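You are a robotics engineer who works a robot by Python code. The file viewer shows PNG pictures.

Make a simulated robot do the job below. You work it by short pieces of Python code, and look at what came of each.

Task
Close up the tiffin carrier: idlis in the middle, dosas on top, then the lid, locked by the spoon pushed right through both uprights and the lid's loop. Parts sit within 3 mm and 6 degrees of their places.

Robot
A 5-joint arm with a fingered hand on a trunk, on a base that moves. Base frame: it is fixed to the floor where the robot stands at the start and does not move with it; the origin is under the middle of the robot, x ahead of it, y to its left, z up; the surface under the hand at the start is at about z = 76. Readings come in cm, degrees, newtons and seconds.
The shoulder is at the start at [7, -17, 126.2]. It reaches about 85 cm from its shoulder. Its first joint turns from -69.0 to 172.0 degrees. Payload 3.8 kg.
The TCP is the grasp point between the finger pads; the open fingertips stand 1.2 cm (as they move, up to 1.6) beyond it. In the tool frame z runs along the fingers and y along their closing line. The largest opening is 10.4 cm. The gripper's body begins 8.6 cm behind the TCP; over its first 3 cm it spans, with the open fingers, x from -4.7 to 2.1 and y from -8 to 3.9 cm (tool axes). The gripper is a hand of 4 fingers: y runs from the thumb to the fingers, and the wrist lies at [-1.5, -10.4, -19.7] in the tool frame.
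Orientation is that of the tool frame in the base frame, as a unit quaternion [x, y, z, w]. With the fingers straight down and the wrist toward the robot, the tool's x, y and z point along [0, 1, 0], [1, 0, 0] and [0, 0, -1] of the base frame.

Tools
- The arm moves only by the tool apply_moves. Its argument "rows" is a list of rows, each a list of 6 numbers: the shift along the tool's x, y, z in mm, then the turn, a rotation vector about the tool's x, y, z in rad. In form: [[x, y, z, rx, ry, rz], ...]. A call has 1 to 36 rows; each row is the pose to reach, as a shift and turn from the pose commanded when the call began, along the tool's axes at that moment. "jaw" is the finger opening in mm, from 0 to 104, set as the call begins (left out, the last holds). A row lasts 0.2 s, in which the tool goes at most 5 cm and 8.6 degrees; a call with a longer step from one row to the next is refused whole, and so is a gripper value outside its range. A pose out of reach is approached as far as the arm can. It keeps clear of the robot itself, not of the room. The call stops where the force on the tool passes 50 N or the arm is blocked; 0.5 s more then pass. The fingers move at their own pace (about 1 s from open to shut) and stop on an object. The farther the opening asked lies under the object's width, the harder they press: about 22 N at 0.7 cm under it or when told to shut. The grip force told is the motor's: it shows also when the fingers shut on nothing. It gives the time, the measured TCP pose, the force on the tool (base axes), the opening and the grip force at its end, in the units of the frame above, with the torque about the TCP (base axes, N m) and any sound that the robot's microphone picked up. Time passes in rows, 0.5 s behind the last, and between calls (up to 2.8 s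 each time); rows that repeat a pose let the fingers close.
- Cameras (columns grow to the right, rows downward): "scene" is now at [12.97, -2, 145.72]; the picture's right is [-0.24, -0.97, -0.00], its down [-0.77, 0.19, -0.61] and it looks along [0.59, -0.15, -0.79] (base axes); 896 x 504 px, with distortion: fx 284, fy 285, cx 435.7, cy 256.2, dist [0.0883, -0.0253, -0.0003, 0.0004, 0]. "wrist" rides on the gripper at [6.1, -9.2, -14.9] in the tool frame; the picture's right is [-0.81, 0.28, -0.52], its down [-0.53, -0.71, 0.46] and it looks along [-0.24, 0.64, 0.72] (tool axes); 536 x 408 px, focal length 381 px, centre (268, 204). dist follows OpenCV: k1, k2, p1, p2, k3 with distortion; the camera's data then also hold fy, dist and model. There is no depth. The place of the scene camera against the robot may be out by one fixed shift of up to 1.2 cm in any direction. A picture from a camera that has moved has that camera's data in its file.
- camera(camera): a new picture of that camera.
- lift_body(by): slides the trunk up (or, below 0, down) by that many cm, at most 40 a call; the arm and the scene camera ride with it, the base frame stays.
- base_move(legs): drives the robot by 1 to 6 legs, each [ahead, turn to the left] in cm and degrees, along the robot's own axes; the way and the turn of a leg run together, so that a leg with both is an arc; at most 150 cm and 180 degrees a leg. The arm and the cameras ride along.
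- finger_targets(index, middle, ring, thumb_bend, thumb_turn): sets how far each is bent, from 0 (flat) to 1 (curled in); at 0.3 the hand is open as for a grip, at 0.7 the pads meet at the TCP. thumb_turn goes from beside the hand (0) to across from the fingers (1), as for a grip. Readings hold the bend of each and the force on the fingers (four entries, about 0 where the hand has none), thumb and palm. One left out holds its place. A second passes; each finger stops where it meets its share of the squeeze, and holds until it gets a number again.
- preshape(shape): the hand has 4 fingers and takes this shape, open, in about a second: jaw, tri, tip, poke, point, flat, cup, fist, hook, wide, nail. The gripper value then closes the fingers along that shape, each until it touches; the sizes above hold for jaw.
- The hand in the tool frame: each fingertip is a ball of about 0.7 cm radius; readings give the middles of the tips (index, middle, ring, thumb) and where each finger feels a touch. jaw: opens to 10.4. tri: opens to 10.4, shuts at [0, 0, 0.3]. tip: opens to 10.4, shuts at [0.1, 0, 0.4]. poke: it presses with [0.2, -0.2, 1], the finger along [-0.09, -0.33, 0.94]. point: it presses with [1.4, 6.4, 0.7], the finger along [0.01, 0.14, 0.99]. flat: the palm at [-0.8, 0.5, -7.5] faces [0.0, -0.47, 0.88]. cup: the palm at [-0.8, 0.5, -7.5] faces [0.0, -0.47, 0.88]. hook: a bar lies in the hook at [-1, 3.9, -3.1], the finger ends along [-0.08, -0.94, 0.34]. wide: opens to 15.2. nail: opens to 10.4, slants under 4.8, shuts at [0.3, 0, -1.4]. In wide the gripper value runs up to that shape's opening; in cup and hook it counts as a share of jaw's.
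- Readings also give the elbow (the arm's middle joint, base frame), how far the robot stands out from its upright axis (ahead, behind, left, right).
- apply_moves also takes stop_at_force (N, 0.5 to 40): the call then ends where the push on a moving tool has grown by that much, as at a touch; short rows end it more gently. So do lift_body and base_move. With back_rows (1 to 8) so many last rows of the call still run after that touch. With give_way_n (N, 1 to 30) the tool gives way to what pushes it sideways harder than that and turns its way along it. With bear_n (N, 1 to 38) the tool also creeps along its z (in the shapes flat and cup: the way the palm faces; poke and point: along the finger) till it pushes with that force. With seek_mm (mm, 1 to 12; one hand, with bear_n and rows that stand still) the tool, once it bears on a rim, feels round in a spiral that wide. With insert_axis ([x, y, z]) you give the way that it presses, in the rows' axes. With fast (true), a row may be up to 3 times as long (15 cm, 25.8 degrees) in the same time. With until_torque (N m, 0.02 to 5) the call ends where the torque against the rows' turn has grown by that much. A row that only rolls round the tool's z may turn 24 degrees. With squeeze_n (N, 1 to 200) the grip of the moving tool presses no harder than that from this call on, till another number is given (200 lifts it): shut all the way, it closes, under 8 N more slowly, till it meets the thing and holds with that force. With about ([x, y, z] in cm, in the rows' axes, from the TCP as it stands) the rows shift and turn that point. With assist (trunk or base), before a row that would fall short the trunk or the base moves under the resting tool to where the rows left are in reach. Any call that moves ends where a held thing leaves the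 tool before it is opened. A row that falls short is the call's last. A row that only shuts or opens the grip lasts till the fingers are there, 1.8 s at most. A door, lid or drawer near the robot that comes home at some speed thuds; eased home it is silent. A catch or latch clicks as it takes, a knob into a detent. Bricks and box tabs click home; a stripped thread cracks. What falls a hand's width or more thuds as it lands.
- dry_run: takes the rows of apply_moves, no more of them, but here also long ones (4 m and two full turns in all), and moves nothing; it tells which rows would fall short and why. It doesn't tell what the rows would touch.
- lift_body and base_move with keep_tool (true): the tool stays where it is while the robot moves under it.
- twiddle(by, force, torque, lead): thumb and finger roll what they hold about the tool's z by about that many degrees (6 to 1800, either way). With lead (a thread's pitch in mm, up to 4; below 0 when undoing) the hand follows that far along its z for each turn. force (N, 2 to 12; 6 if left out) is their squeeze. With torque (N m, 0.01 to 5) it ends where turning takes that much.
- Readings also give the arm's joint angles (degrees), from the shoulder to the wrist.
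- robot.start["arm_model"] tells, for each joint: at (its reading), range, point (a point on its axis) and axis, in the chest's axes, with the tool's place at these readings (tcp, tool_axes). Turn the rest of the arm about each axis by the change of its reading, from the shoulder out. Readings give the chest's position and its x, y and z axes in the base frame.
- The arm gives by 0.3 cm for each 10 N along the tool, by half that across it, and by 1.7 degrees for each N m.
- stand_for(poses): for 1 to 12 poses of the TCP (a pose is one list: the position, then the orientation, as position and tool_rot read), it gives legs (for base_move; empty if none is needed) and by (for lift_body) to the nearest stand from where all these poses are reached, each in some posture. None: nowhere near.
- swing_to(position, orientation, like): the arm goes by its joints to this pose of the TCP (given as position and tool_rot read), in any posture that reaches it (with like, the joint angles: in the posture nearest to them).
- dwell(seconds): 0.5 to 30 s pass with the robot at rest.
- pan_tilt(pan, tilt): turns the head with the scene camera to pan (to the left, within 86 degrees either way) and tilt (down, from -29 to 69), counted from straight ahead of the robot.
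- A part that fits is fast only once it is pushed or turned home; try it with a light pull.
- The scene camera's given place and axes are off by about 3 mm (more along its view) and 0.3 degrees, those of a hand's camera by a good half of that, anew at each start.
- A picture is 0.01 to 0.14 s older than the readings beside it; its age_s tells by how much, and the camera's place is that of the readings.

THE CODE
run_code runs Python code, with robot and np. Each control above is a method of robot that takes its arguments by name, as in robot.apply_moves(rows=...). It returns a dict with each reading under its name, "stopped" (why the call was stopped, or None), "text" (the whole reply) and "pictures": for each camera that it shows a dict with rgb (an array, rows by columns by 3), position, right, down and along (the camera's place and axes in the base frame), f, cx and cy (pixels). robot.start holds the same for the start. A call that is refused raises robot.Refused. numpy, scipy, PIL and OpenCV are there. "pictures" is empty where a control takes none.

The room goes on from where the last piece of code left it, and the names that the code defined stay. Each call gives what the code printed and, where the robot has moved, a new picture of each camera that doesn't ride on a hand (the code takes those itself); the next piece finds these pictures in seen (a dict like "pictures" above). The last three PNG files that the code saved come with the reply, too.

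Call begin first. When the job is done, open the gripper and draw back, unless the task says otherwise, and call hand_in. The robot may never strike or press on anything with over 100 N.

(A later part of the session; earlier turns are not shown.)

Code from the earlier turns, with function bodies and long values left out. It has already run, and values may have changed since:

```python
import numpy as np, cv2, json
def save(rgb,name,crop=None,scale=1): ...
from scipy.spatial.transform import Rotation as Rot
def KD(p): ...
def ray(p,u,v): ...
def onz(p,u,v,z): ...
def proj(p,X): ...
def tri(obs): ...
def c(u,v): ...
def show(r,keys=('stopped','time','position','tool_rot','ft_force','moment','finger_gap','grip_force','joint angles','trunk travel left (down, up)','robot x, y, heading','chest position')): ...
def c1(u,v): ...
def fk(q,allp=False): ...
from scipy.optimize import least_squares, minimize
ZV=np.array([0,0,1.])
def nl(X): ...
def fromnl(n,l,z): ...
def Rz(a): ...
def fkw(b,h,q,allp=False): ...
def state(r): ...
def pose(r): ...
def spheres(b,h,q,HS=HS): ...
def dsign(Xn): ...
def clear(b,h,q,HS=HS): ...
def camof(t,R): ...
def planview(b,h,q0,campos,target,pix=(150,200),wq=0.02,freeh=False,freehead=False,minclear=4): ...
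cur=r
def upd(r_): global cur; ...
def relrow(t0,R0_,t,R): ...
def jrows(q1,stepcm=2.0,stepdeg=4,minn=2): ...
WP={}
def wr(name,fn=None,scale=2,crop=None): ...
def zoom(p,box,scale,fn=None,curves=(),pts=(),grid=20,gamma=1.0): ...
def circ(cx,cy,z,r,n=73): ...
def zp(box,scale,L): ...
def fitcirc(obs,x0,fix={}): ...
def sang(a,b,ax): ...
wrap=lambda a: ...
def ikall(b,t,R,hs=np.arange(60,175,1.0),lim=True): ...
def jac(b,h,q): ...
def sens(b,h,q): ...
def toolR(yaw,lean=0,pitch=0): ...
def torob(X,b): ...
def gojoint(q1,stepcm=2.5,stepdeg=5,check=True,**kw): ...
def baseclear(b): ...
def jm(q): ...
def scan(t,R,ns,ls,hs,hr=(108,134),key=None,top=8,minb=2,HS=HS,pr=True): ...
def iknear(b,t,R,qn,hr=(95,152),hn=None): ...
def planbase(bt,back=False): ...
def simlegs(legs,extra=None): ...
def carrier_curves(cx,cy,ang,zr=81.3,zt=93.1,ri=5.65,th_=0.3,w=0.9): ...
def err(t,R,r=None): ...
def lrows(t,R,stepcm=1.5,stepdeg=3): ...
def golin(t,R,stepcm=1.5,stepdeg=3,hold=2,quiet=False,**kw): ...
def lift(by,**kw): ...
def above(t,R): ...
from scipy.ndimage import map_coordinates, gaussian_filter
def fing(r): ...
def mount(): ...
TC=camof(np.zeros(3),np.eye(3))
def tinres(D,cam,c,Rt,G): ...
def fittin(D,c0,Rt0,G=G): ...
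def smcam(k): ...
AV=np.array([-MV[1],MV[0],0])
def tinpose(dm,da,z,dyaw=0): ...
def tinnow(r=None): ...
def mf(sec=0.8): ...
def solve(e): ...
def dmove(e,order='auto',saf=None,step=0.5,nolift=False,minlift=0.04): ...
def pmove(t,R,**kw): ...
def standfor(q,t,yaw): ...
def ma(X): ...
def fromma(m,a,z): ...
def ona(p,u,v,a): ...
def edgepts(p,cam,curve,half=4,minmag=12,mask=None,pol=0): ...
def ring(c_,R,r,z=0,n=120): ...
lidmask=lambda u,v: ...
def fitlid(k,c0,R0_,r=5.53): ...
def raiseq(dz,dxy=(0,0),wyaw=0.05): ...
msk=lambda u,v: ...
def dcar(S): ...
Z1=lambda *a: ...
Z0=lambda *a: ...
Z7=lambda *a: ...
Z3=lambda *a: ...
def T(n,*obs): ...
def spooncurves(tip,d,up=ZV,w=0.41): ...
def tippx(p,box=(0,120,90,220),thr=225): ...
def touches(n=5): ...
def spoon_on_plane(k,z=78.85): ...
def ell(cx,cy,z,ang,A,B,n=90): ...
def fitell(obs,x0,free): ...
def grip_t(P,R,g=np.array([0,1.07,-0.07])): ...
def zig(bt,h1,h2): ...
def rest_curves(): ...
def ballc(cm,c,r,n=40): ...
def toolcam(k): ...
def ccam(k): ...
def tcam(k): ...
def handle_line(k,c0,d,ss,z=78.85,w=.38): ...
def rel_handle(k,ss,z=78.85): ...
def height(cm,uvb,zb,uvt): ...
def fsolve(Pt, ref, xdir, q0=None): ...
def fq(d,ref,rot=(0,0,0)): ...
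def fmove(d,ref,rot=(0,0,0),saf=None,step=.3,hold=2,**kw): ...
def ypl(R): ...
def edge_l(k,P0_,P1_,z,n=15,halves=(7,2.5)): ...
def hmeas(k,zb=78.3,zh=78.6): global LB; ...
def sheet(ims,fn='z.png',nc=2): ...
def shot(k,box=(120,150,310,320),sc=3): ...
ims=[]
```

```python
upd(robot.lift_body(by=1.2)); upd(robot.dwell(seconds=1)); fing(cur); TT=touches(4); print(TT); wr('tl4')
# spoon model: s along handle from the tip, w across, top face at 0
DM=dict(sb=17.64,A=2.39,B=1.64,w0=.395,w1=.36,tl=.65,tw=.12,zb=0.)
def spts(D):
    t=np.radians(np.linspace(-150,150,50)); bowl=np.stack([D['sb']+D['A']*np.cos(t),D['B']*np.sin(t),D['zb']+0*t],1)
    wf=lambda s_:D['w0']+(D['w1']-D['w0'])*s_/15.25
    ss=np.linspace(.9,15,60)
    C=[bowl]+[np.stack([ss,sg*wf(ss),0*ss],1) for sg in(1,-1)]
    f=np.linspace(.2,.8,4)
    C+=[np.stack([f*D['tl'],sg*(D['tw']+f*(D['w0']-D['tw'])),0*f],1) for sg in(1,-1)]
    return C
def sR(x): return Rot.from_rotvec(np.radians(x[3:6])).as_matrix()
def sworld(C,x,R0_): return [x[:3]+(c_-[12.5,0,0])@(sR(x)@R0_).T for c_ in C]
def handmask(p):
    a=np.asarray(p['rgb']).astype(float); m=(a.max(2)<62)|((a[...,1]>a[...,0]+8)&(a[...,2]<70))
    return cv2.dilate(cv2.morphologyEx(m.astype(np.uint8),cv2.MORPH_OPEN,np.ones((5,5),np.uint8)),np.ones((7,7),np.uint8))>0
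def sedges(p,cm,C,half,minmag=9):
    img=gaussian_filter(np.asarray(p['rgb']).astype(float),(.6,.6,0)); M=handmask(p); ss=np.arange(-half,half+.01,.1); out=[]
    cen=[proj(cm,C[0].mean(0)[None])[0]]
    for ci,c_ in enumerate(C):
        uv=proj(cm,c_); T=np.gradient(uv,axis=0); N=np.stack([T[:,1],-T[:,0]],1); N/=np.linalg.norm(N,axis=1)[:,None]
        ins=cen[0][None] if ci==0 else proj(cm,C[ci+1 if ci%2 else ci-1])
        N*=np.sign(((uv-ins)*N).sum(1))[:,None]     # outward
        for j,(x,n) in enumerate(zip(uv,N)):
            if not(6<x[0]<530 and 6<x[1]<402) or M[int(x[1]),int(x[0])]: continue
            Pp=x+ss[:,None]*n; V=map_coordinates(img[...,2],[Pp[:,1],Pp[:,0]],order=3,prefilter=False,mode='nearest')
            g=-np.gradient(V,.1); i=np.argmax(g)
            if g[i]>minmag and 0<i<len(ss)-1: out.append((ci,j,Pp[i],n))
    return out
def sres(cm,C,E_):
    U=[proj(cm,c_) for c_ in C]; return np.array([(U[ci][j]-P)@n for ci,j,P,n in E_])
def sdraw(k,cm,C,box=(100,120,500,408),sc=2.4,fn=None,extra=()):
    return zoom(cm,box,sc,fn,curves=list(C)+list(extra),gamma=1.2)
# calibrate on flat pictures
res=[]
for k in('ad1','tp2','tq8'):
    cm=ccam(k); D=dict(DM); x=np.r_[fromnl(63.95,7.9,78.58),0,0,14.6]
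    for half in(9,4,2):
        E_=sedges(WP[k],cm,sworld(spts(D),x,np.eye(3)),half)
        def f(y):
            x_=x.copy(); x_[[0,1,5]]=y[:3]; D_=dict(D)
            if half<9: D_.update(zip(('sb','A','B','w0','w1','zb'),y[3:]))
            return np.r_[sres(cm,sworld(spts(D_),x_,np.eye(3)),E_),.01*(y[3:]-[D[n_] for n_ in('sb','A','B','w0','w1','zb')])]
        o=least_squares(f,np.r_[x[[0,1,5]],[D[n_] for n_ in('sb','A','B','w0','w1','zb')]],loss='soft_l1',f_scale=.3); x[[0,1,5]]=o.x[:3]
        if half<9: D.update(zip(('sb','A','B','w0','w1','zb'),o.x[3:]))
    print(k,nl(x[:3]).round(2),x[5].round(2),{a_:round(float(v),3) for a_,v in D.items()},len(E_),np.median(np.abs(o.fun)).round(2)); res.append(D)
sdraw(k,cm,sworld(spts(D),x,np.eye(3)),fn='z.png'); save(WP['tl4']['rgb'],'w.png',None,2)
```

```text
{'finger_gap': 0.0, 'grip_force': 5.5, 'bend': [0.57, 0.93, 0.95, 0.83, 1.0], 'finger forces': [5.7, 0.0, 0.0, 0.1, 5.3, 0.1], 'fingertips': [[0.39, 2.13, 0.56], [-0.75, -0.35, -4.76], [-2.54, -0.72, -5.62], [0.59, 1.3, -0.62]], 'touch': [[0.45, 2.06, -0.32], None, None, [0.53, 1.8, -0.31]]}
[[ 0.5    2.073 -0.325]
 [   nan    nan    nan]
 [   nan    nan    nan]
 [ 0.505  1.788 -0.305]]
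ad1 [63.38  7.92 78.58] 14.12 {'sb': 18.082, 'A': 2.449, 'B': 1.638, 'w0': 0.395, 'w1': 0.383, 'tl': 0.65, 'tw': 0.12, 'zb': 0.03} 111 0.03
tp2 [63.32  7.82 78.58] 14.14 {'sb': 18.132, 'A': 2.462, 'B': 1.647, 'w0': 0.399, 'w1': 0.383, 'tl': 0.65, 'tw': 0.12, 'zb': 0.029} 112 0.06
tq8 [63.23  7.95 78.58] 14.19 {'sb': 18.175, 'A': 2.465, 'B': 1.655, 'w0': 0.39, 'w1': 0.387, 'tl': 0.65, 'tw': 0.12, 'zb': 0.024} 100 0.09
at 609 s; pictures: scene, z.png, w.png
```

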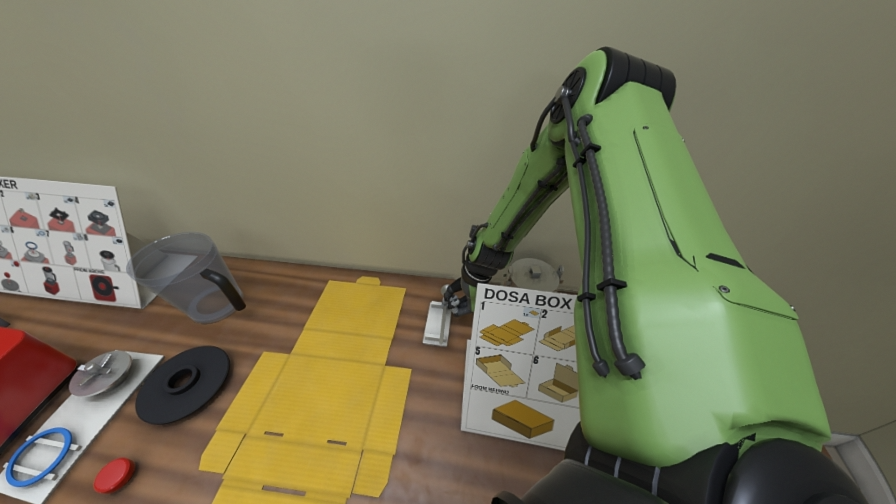

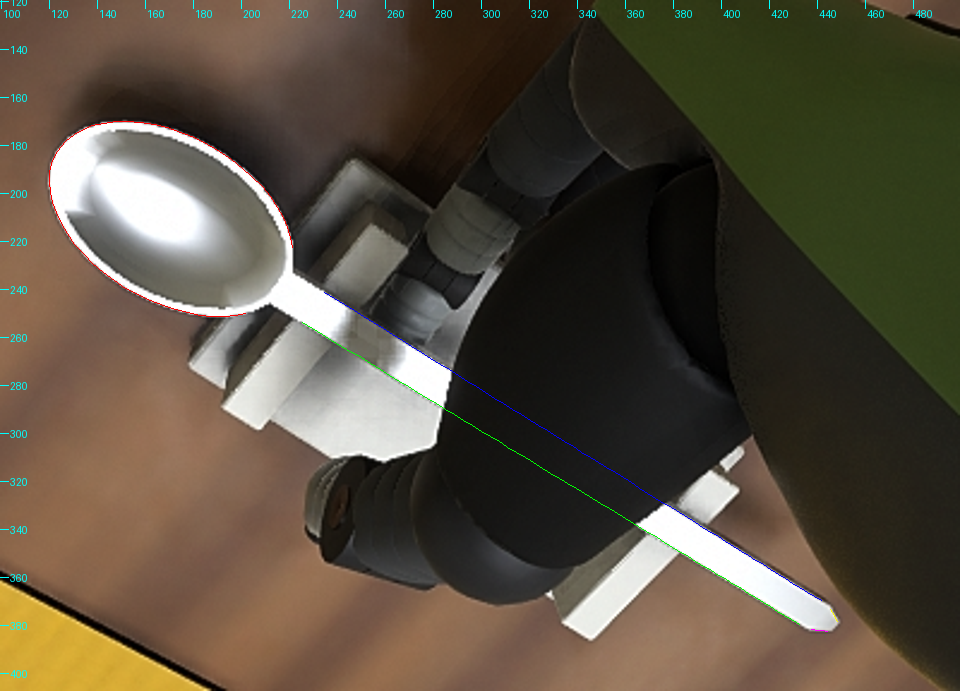

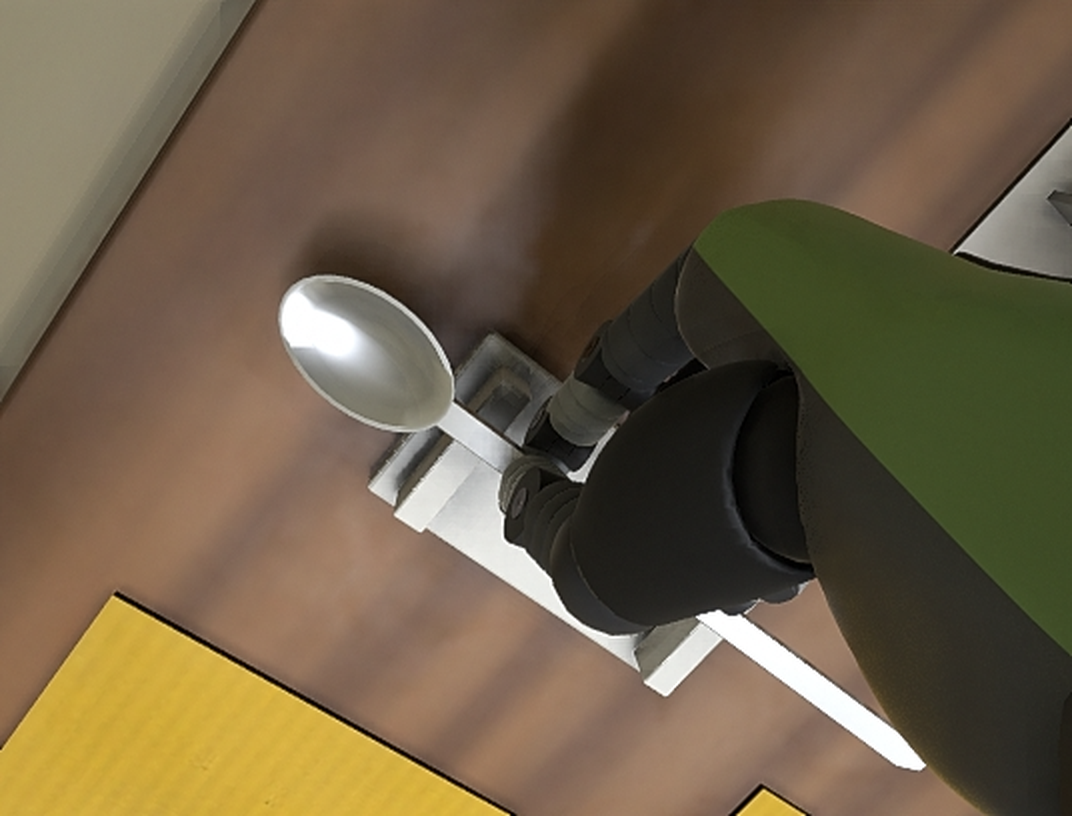

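```python
DM.update(sb=18.13,A=2.46,B=1.645,w0=.395,w1=.385,zb=.03)
R0S=np.array([[1,0,0],[0,0,-1],[0,1,0]],float)   # spoon axes in tool frame when flat: s=+x, across=+z, up=-y
def hfit(k,x0=None,touch=None,halves=(12,6,3,2),pr=True,wt=3):
    cm=tcam(k); x=np.array([-0.5,1.8,-.3,-25,0,8.]) if x0 is None else np.array(x0,float); C0=spts(DM)
    for half in halves:
        E_=sedges(WP[k],cm,sworld(C0,x,R0S),half)
        def f(y):
            r_=sres(cm,sworld(C0,y,R0S),E_); Rs=sR(y)@R0S
            return np.r_[r_,[wt*10*(touch-y[:3])@Rs[:,2]] if touch is not None else [],.002*(y-x)]
        o=least_squares(f,x,loss='soft_l1',f_scale=.3); x=o.x
    Rs=sR(x)@R0S; tip=x[:3]-12.5*Rs[:,0]
    if pr:
        print(k,'x',x.round(2),'tip',tip.round(2),'axis',Rs[:,0].round(3),'normal',Rs[:,2].round(3),len(E_),np.median(np.abs(o.fun)).round(2))
        if touch is not None: print('   touch in spoon frame',((touch-tip)@Rs).round(2))
    return x
for tch in(None,TT[3]):
    xs_=hfit('tl4',touch=tch)
sdraw('tl4',tcam('tl4'),sworld(spts(DM),xs_,R0S),fn='z.png')
```

```text
tl4 x [ 0.03  1.9  -0.1  29.13 -2.71 10.51] tip [-12.26  -0.13  -1.23] axis [0.982 0.163 0.091] normal [ 0.186 -0.857 -0.48 ] 104 0.11
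tl4 x [ 0.03  1.73 -0.31 26.8  -3.22 10.76] tip [-12.23  -0.36  -1.52] axis [0.981 0.167 0.097] normal [ 0.193 -0.876 -0.443] 97 0.09
   touch in spoon frame [12.98 -0.03  0.04]
at 609 s; pictures: z.png
```

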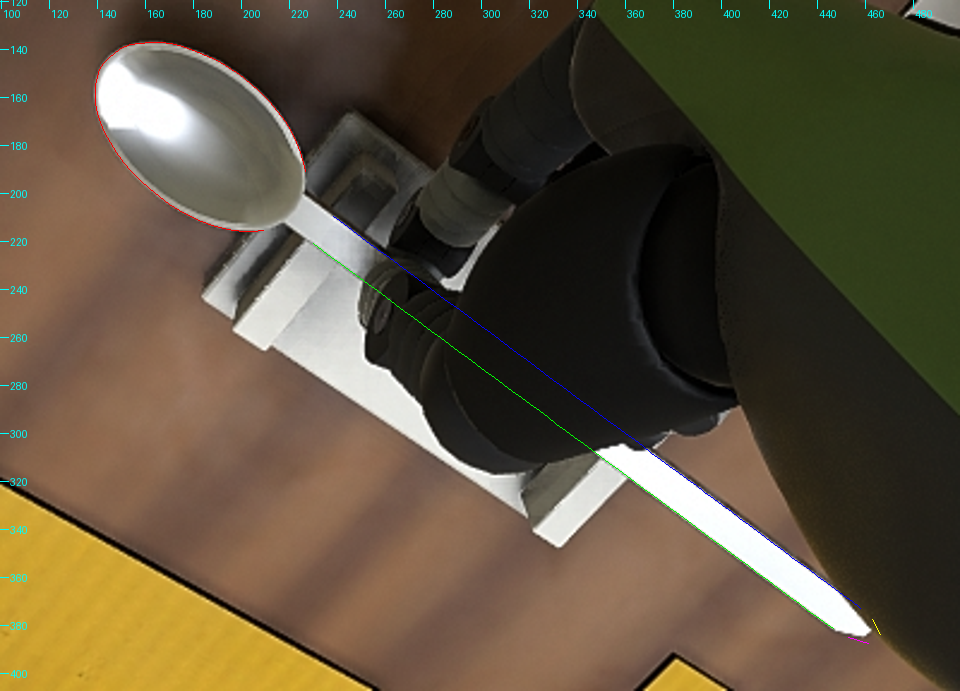

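```python
def carr_edges():
    C=[]
    for sg in(-1,1):
        a0=sg*6.0 if sg<0 else 5.72
        C.append(np.array([fromma(.12+m_,a0,z_) for m_,z_ in((-.9,88),(-.9,92.9),(.9,92.9),(.9,88))]))
        C.append(np.array([fromma(.12+m_,a0,z_) for m_,z_ in((-.56,91.02),(-.56,91.74),(.56,91.74),(.56,91.02),(-.56,91.02))]))
    C.append(np.array([fromma(.12+m_,-.85,z_) for m_,z_ in((-.95,90.37),(-.95,92.1),(.95,92.1),(.95,90.37))]))
    t=np.linspace(0,2*np.pi,60); C.append(np.array([fromma(5.5*np.cos(x),5.5*np.sin(x),90.37) for x in t]))
    return C
def tool_for(tipW,tipT,Rs,roll=0,dirW=None):
    # world pose of the tool that puts the spoon (tip tipT, frame Rs in tool axes) with its tip at tipW, pointing along dirW
    d=AV if dirW is None else dirW; ex=-d/np.linalg.norm(d); ey=np.cross(ZV,ex); ey/=np.linalg.norm(ey); ez=np.cross(ex,ey)
    Rw=np.stack([ex,ey,ez],1)@Rot.from_euler('x',roll,degrees=True).as_matrix(); R=Rw@Rs.T
    return tipW-R@tipT,R
def simview(k,s_,dp,dy,gap=0.1):
    Rs=sR(xs_)@R0S@Rot.from_euler('yz',[-dp,-dy],degrees=True).as_matrix(); G=np.array([.5,1.79,-.31]); tipT=G-s_*Rs[:,0]
    t,R=tool_for(fromma(.12,-6-gap,91.53),tipT,Rs)
    C=[(c_-t)@R for c_ in carr_edges()]; sp=[tipT+c_@Rs.T for c_ in spts(DM)[1:]]
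    print(s_,dp,dy,'tip px',proj(tcam(k),tipT[None]).round(0),tipT.round(1),ypl(R))
    return zoom(tcam(k),(300,260,536,408),2.4,None,curves=C+sp,gamma=.8)
sheet([simview('tl4',*a_) for a_ in((12.7,0,0),(12.7,0,5),(13.7,0,3),(13.7,10,8),(13.7,10,12),(13.7,20,12))])
```

```text
12.7 0 0 tip px [[462. 384.]] [-12.   -0.3  -1.5] (np.float64(-68.83), np.float64(11.11), np.float64(26.29))
12.7 0 5 tip px [[446. 396.]] [-11.9  -0.8  -0.5] (np.float64(-63.83), np.float64(11.11), np.float64(26.29))
13.7 0 3 tip px [[466. 403.]] [-12.9  -0.8  -1. ] (np.float64(-65.83), np.float64(11.11), np.float64(26.29))
13.7 10 8 tip px [[434. 378.]] [-13.1   0.8   1.1] (np.float64(-60.97), np.float64(1.19), np.float64(25.54))
13.7 10 12 tip px [[421. 385.]] [-12.9   0.4   2. ] (np.float64(-57.04), np.float64(1.3), np.float64(24.86))
13.7 20 12 tip px [[408. 352.]] [-12.8   2.6   2.9] (np.float64(-56.92), np.float64(-8.51), np.float64(22.65))
at 609 s; pictures: z.png
```

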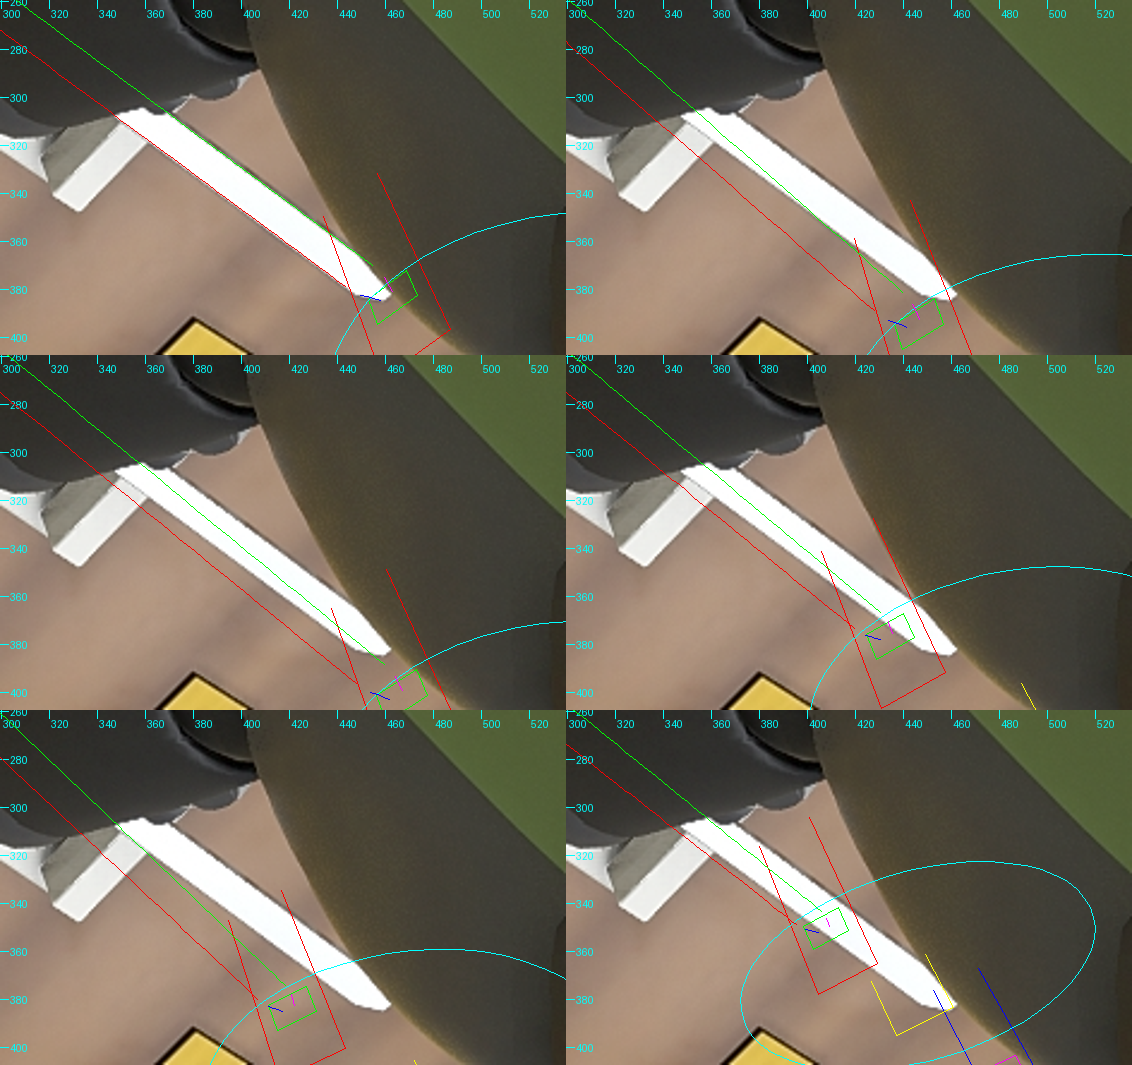

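```python
upd(robot.finger_targets(index=0.635)); upd(robot.dwell(seconds=1)); TT=touches(4); fing(cur); wr('tl5')
xs_=hfit('tl5',xs_,touch=TT[3])
sdraw('tl5',tcam('tl5'),sworld(spts(DM),xs_,R0S),fn='z.png')
```

```text
{'finger_gap': 0.0, 'grip_force': 6.6, 'bend': [0.57, 0.93, 0.95, 0.83, 1.0], 'finger forces': [6.8, 0.0, 0.0, 0.0, 6.6, 0.1], 'fingertips': [[0.76, 2.31, 0.46], [-0.75, -0.35, -4.76], [-2.54, -0.72, -5.62], [0.69, 1.45, -0.62]], 'touch': [[0.67, 2.1, -0.33], None, None, [0.75, 1.88, -0.38]]}
tl5 x [-0.12  1.78 -0.04  8.71 -0.98  4.5 ] tip [-12.58   0.82  -0.33] axis [0.997 0.077 0.023] normal [ 0.079 -0.985 -0.151] 42 0.37
   touch in spoon frame [13.32 -0.36  0.  ]
at 613 s; pictures: scene, z.png
```

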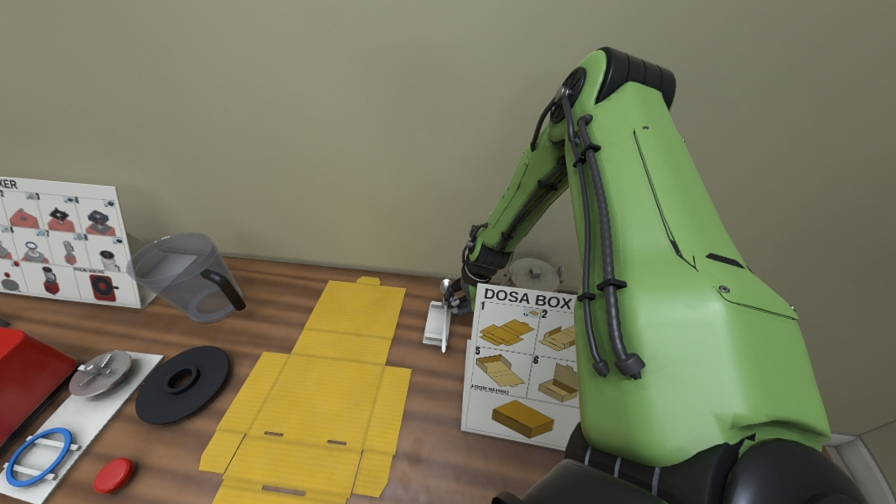

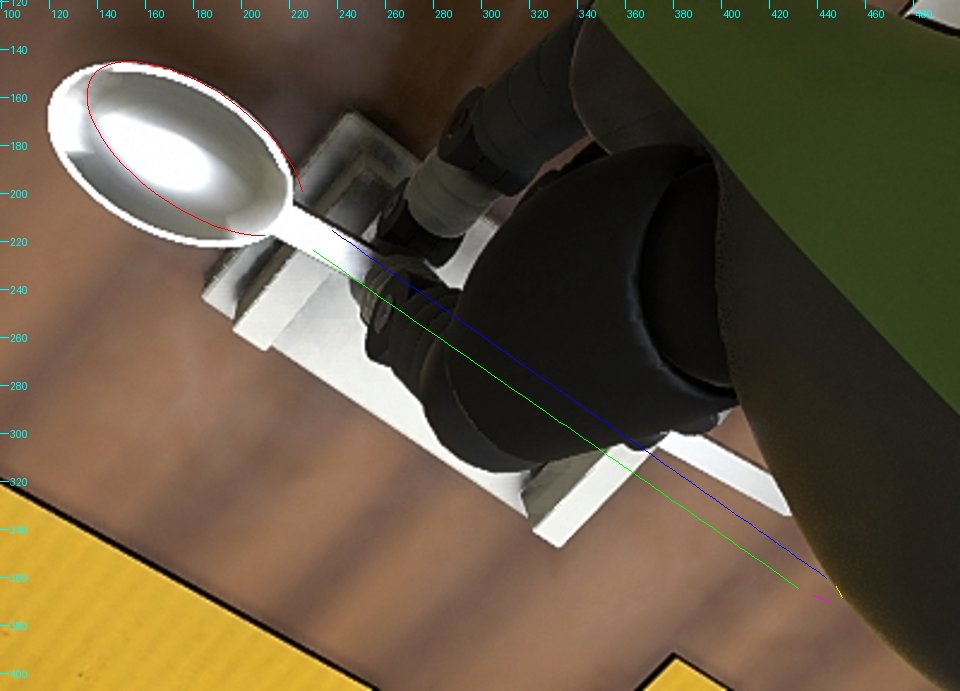

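```python
def hfit_multi(k,touch,xc,dps=(-8,-4,0,4,8),dys=(-6,0,6)):
    best=None; cm=tcam(k); C0=spts(DM)
    for dp in dps:
        for dy in dys:
            Rs=sR(xc)@R0S@Rot.from_euler('yz',[-dp,-dy],degrees=True).as_matrix()
            x0=np.r_[xc[:3],np.degrees(Rot.from_matrix(Rs@R0S.T).as_rotvec())]
            try: x=hfit(k,x0,touch,pr=False)
            except Exception: continue
            C=sworld(C0,x,R0S); sc=(np.abs(sres(cm,C,sedges(WP[k],cm,C,2)))<.5).sum()
            if best is None or sc>best[0]: best=(sc,x)
    return hfit(k,best[1],touch,halves=(2,))
x0=np.array([.2,1.8,-.3,27,0,-3.])
xs_=hfit_multi('tl5',TT[3],x0)
sdraw('tl5',tcam('tl5'),sworld(spts(DM),xs_,R0S),fn='z.png')
t,R=pose(cur); Rs=sR(xs_)@R0S; print(ypl(R@Rs), nl(t+R@TT[3]), (R@Rs)[:,2])
```

```text
tl5 x [ 0.18  1.89 -0.25 29.02  0.44 -5.19] tip [-12.27   2.95   0.13] axis [ 0.996 -0.085 -0.03 ] normal [-0.089 -0.87  -0.484] 93 0.09
   touch in spoon frame [13.02 -0.13  0.01]
(np.float64(16.07), np.float64(5.16), np.float64(-80.81)) [64.565  6.859 80.534] [-0.122  0.103  0.987]
at 613 s; pictures: z.png
```

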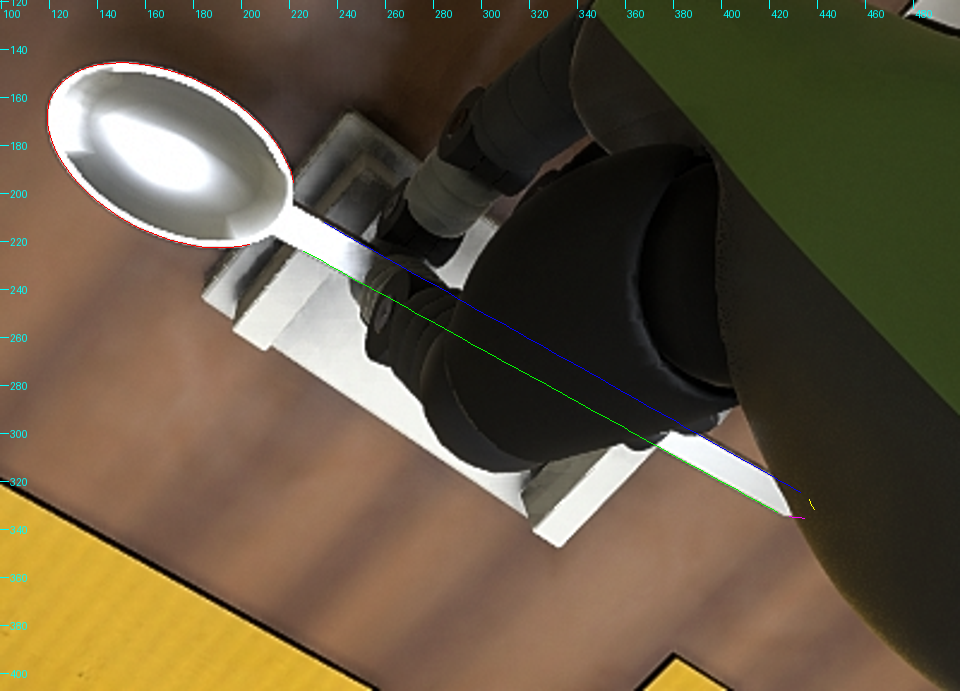

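```python
cm=ccam('tl5')
for nm,uv in(('B left far',(196.3,255.7)),('B left near',(209.5,265)),('A left B-side',(321.5,339.7)),('A left tip-side',(332.5,347.3))): print(nm,nl(onz(cm,*uv,78.28)).round(2))
GT=np.array([.72,1.87,-.34])   # thumb contact on the handle's top
b,h,q=state(cur)
HT=np.array([[0.7,2.2,0.4,.7],[0.8,3.0,-1.5,.9],[0.9,3.1,-4.5,1.],[-.8,-.35,-4.8,.8],[-.9,.6,-2.9,1.],[-1,2.6,-3.8,1.1],[-2.5,-.7,-5.6,.8],[-2.6,0,-3.8,1.],[-2.9,2,-4,1.1],[0.8,2.8,-7.5,1.3],[-3.3,2.8,-7.5,1.3],
 [.6,1.3,-.6,.75],[.4,-.3,-1.4,1.],[0,-2,-3.2,1.4],[0,-3.8,-7,1.9],[-1.3,1,-9.5,3],[-1,-4.5,-11,3.5],[-1.5,-7,-15,3.8],[-1.5,-10.4,-19.7,4.3],[6.2,-9.2,-14.9,2.3]]); HS=HT
for hd_,n_,pitch in((6.5,63.4,57),(8,63.4,57),(10,63.4,57),(19,64.3,57),(21,64.3,57),(19,64.3,55),(8,63.4,55)):
    R=toolR(hd_-90,0,pitch); t=fromnl(n_,6.9,78.58)-R@GT
    for h_,q_ in ikall(b,t,R,np.arange(100,130,1.),lim=False):
        print(hd_,pitch,round(h_,1),q_.round(1),{k:round(float(v),1) for k,v in clear(b,h_,q_,HT).items()},round(dcar(spheres(b,h_,q_,HT)),1))
```

```text
B left far [66.03 10.76 78.28]
B left near [65.09 10.78 78.28]
A left B-side [56.42 10.74 78.28]
A left tip-side [55.46 10.75 78.28]
6.5 57 108.8 [122.4  38.9 -95.8 -16.7 100.4] {'sign': 1.4, 'wall': 6.3, 'table': 1.2} 4.9
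6.5 57 116.1 [-59.9 137.4 112.   -1.2 -83.6] {'sign': 1.8, 'wall': 6.3, 'table': 1.2} 4.9
8 57 108.7 [122.4  39.1 -95.3 -17.7  98.8] {'sign': 1.6, 'wall': 6.1, 'table': 1.2} 4.7
8 57 116.1 [-59.9 137.2 111.5  -0.2 -85.2] {'sign': 2.0, 'wall': 6.1, 'table': 1.2} 4.7
10 57 108.7 [122.4  39.3 -94.7 -19.   96.7] {'sign': 1.9, 'wall': 5.9, 'table': 1.2} 4.5
10 57 116.1 [-59.9 137.  110.8   1.1 -87.3] {'sign': 2.3, 'wall': 5.9, 'table': 1.2} 4.5
19 57 108.1 [122.3  39.8 -89.6 -27.1  87.8] {'sign': 3.5, 'wall': 4.1, 'table': 1.2} 3.3
19 57 115.9 [-60.2 136.8 105.8   9.  -96. ] {'sign': 4.3, 'wall': 4.1, 'table': 1.2} 3.3
21 57 108.0 [122.2  39.8 -88.9 -28.4  85.9] {'sign': 3.7, 'wall': 3.9, 'table': 1.2} 3.1
21 57 115.9 [-60.3 136.8 105.   10.4 -97.9] {'sign': 4.5, 'wall': 3.9, 'table': 1.2} 3.1
19 55 109.3 [120.2  37.9 -89.1 -25.9  88.9] {'sign': 3.7, 'wall': 4.2, 'table': 1.2} 3.7
19 55 116.8 [-62.  139.  105.1   8.2 -94.5] {'sign': 4.3, 'wall': 4.2, 'table': 1.2} 3.7
8 55 109.8 [120.3  37.1 -94.5 -17.2 100.2] {'sign': 1.7, 'wall': 6.1, 'table': 1.2} 5.0
8 55 117.0 [-61.7 139.7 110.5  -0.3 -83.3] {'sign': 2.1, 'wall': 6.1, 'table': 1.2} 5.0
at 613 s; pictures: none, as the robot has not moved
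```

```python
R=toolR(7.2-90,0,55.5); t=fromnl(63.45,6.95,80.5)-R@GT
print(solve(err(t,R)),state(cur))
pmove(t,R,saf=2.5); print(err(t,R)); upd(robot.dwell(seconds=.5))
wr('rg0'); TT=touches(3); xs_=hfit('rg0',xs_,TT[3],halves=(5,3,2))
def sp_world(k,x):
    cm=ccam(k); t,R=pose(WP[k]['state']); t=t+cm['position']-(t+R@TC['position']); Rs=R@sR(x)@R0S; tip=t+R@x[:3]-12.5*Rs[:,0]
    return tip,Rs
tip_,Rw=sp_world('rg0',xs_); print('root',nl(tip_+15.67*Rw[:,0]),'tip',nl(tip_),ypl(Rw))
cm=ccam('rg0'); zoom(cm,(100,120,500,408),2.4,'z.png',curves=[np.array([fromnl(n_,l_,78.28) for n_,l_ in((n0,5.7),(n0+.95,5.7),(n0+.95,10.77),(n0,10.77),(n0,5.7))]) for n0 in(55.46,65.09)],gamma=1.1)
```

```text
(array([-61.214, 139.046, 111.101,  -0.842, -82.875]), np.float64(-0.9194088662329563)) (array([ 8.71, -0.31, 51.8 ]), 119.61, array([-63.4, 140.8, 105.6,   5.1, -88.8]))
[-0.256  0.088  0.069  0.373 -0.085  0.019]
rg0 x [ 0.18  1.86 -0.28 28.68  0.34 -5.02] tip [-12.27   2.89   0.06] axis [ 0.996 -0.082 -0.027] normal [-0.085 -0.874 -0.479] 87 0.09
   touch in spoon frame [13.   -0.11  0.01]
root [66.166  6.79  80.68 ] tip [50.557  7.359 79.414] (np.float64(8.61), np.float64(4.64), np.float64(-82.25))
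at 618 s; pictures: scene, z.png
```

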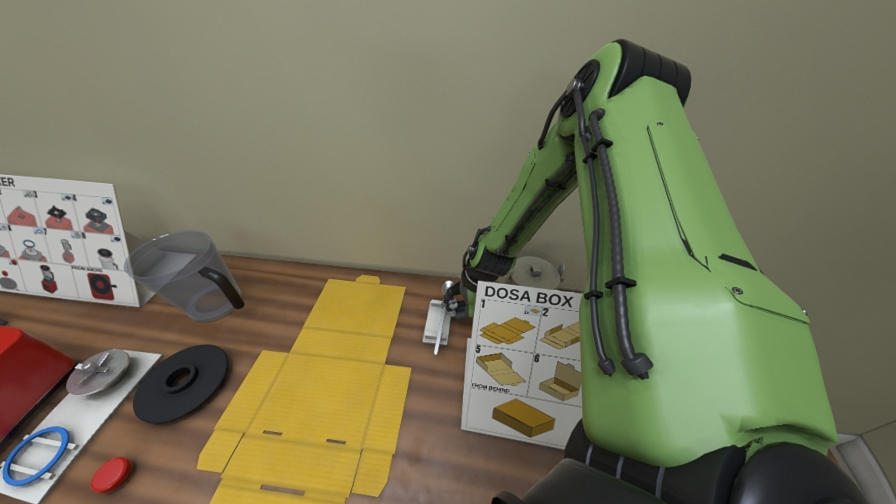

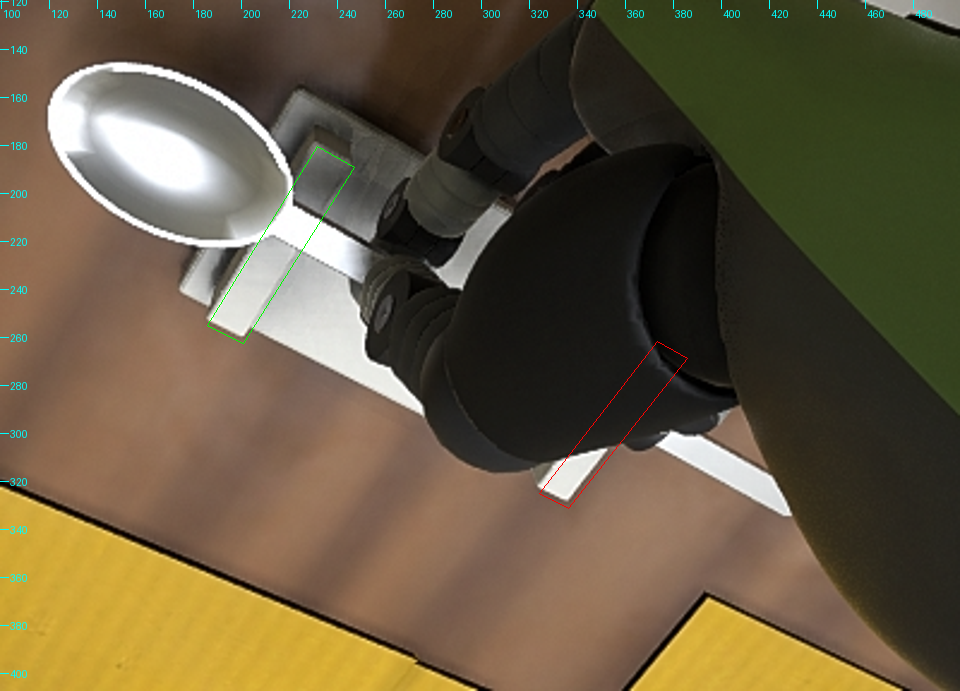

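```python
upd(robot.lift_body(by=-1.3,stop_at_force=2))
for i in range(8):
    r=upd(robot.lift_body(by=-0.1)); f=mf(.6); t,R=pose(cur)
    print((t+R@GT)[2].round(2),f,cur['finger forces'],cur.get('touch'))
    if f[2]>0.7 or cur['finger forces'][4]-cur['finger forces'][0]>0.5: break
wr('rg1'); TT=touches(3); xs1=hfit_multi('rg1',TT[3],xs_,dps=(-4,0),dys=(0,))
tip_,Rw=sp_world('rg1',xs1); print('root',nl(tip_+15.67*Rw[:,0]),'tip',nl(tip_),ypl(Rw))
sdraw('rg1',tcam('rg1'),sworld(spts(DM),xs1,R0S),fn='z.png')
```

```text
79.1 [ 0.39  0.   -0.63] [7.0, 0.0, 0.0, 0.0, 6.7, 0.1] [[0.71, 2.17, -0.29], None, None, [0.78, 1.87, -0.41]]
79.04 [-0.23 -0.36 -0.18] [7.0, 0.1, 0.0, 0.0, 6.9, 0.0] [[0.84, 2.09, -0.25], None, None, [0.7, 1.86, -0.4]]
78.9 [-0.07 -0.08  0.02] [7.1, 0.0, 0.0, 0.0, 7.0, 0.0] [[0.74, 2.0, -0.28], None, None, [0.76, 1.93, -0.43]]
78.85 [-0.11  0.28 -0.02] [7.0, 0.0, 0.0, 0.0, 6.9, 0.0] [[0.71, 2.17, -0.33], None, None, [0.69, 1.84, -0.37]]
78.7 [-0.25  0.48 -0.22] [7.2, 0.1, 0.1, 0.0, 7.0, 0.1] [[0.61, 2.12, -0.33], None, None, [0.58, 1.89, -0.39]]
78.72 [-0.01  0.07  1.63] [7.2, 0.1, 0.0, 0.0, 8.2, 0.0] [[0.72, 2.08, -0.26], None, None, [0.6, 1.82, -0.49]]
rg1 x [ 0.18  1.77 -0.32 29.17 -2.67 -0.25] tip [-12.31   1.97  -0.87] axis [ 0.999 -0.016  0.044] normal [ 0.007 -0.873 -0.487] 71 0.06
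   touch in spoon frame [12.96 -0.11  0.  ]
root [66.196  7.031 78.667] tip [50.53   7.277 78.91 ] (np.float64(9.8), np.float64(-0.89), np.float64(-84.53))
at 629 s; pictures: scene, z.png
```

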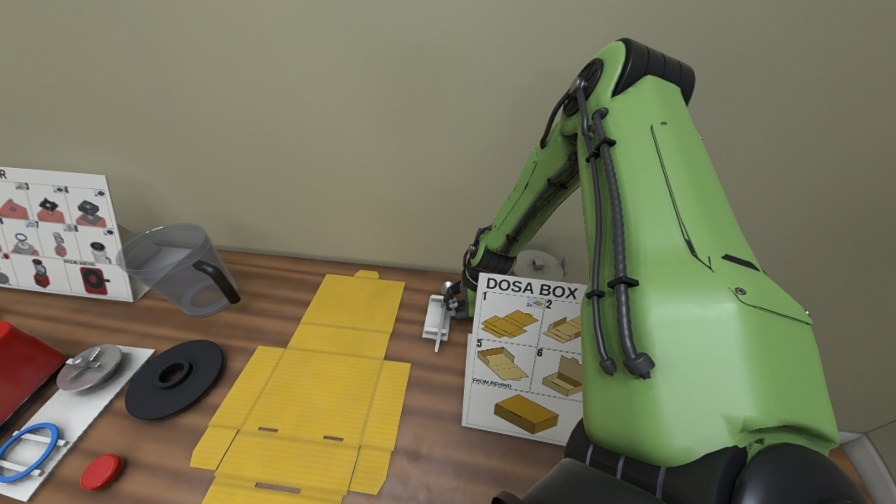

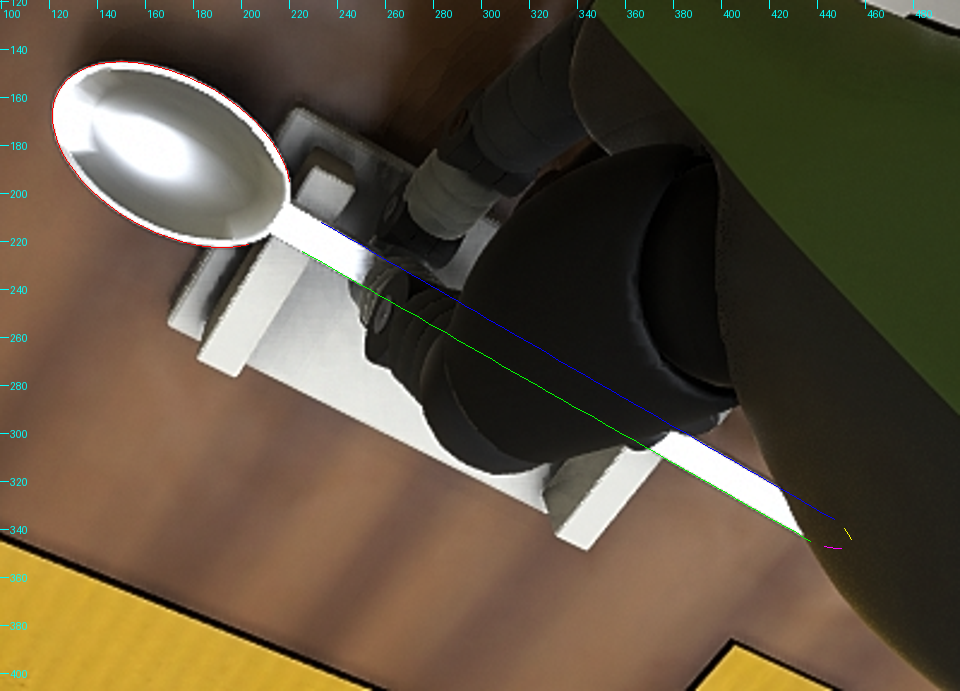

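```python
ims=[]
upd(robot.finger_targets(index=0.575)); f=mf(.6); fing(cur); print(f); shot('rg2',(100,120,500,408),2.4)
upd(robot.finger_targets(thumb_bend=0.75)); f=mf(.6); fing(cur); print(f); shot('rg3',(100,120,500,408),2.4)
sheet(ims,nc=1)
```

```text
{'finger_gap': 0.0, 'grip_force': 6.3, 'bend': [0.57, 0.93, 0.95, 0.83, 1.0], 'finger forces': [4.8, 0.0, 0.0, 0.1, 7.4, 0.1], 'fingertips': [[0.59, 2.3, 0.51], [-0.75, -0.35, -4.76], [-2.54, -0.72, -5.62], [0.65, 1.44, -0.68]], 'touch': [[0.64, 2.25, -0.58], None, None, [0.58, 1.91, -0.43]]}
[ 0.58 -0.35  3.37]
{'finger_gap': 0.9, 'grip_force': 0.1, 'bend': [0.57, 0.93, 0.95, 0.75, 1.0], 'finger forces': [0.2, 0.0, 0.1, 0.0, 0.1, 0.1], 'fingertips': [[0.64, 2.44, 0.4], [-0.75, -0.35, -4.76], [-2.54, -0.72, -5.62], [0.14, 0.08, -0.03]]}
[-0.19 -0.13 -0.14]
at 632 s; pictures: scene, z.png
```

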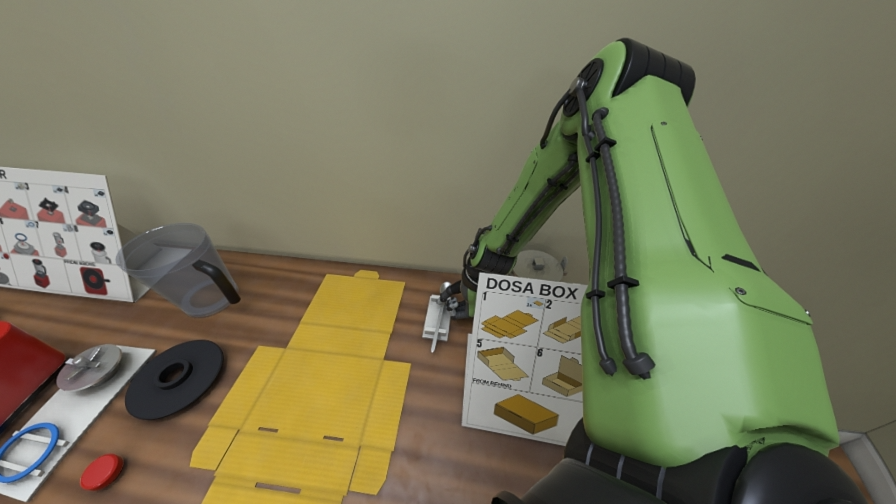

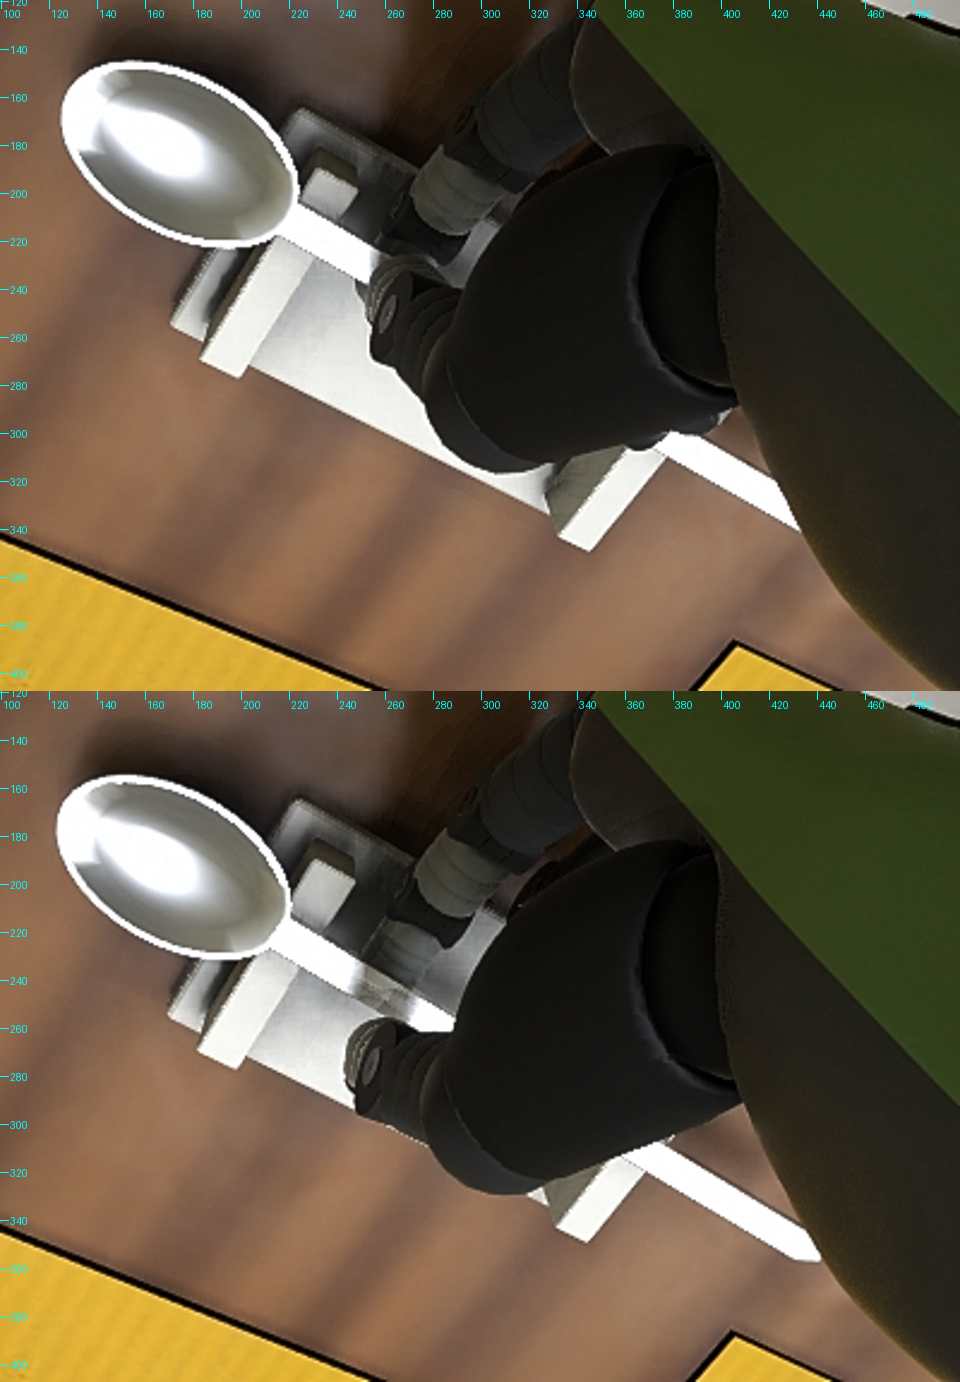

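```python
def flatfit(k,x0,halves=(9,4,2)):
    cm=ccam(k); x=np.array(x0,float); C0=spts(DM)
    for half in halves:
        E_=sedges(WP[k],cm,sworld(C0,x,np.eye(3)),half)
        def f(y):
            x_=x.copy(); x_[[0,1,5]]=y; return sres(cm,sworld(C0,x_,np.eye(3)),E_)
        o=least_squares(f,x[[0,1,5]],loss='soft_l1',f_scale=.3); x[[0,1,5]]=o.x
    return x,len(E_),np.median(np.abs(o.fun))
upd(robot.finger_targets(thumb_bend=0.6))
HD=Rz(97.2)@np.array([1.,0,0])
fmove(-1.3*HD,np.array([.64,2.44,.4]),saf=2.5)
upd(robot.finger_targets(index=0.635)); upd(robot.dwell(seconds=.5)); fing(cur)
wr('rg4'); xf,n_,e_=flatfit('rg4',np.r_[fromnl(63.0,7.75,78.58),0,0,7.5]); print(nl(xf[:3]),xf[5],n_,e_)
IDX=np.array([.6,1.55,.4]); t,R=pose(cur); print(nl(t+R@IDX),ypl(R))
cm=ccam('rg4'); sdraw('rg4',cm,sworld(spts(DM),xf,np.eye(3)),fn='z.png',extra=[np.array([fromnl(n_,l_,78.28) for n_,l_ in((n0,5.7),(n0+.95,5.7),(n0+.95,10.77),(n0,10.77),(n0,5.7))]) for n0 in(55.46,65.09)])
```

```text
{'finger_gap': 2.31, 'grip_force': 0.1, 'bend': [0.63, 0.93, 0.95, 0.6, 1.0], 'finger forces': [0.1, 0.1, 0.0, 0.1, 0.0, 0.1], 'fingertips': [[0.58, 1.65, 0.46], [-0.75, -0.35, -4.76], [-2.54, -0.72, -5.62], [-0.07, -2.08, 0.31]]}
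[62.494  7.426 78.58 ] 13.21376215451107 105 0.09156314286275931
[63.286  6.288 78.51 ] (np.float64(7.4), np.float64(-0.35), np.float64(31.97))
at 636 s; pictures: scene, z.png
```

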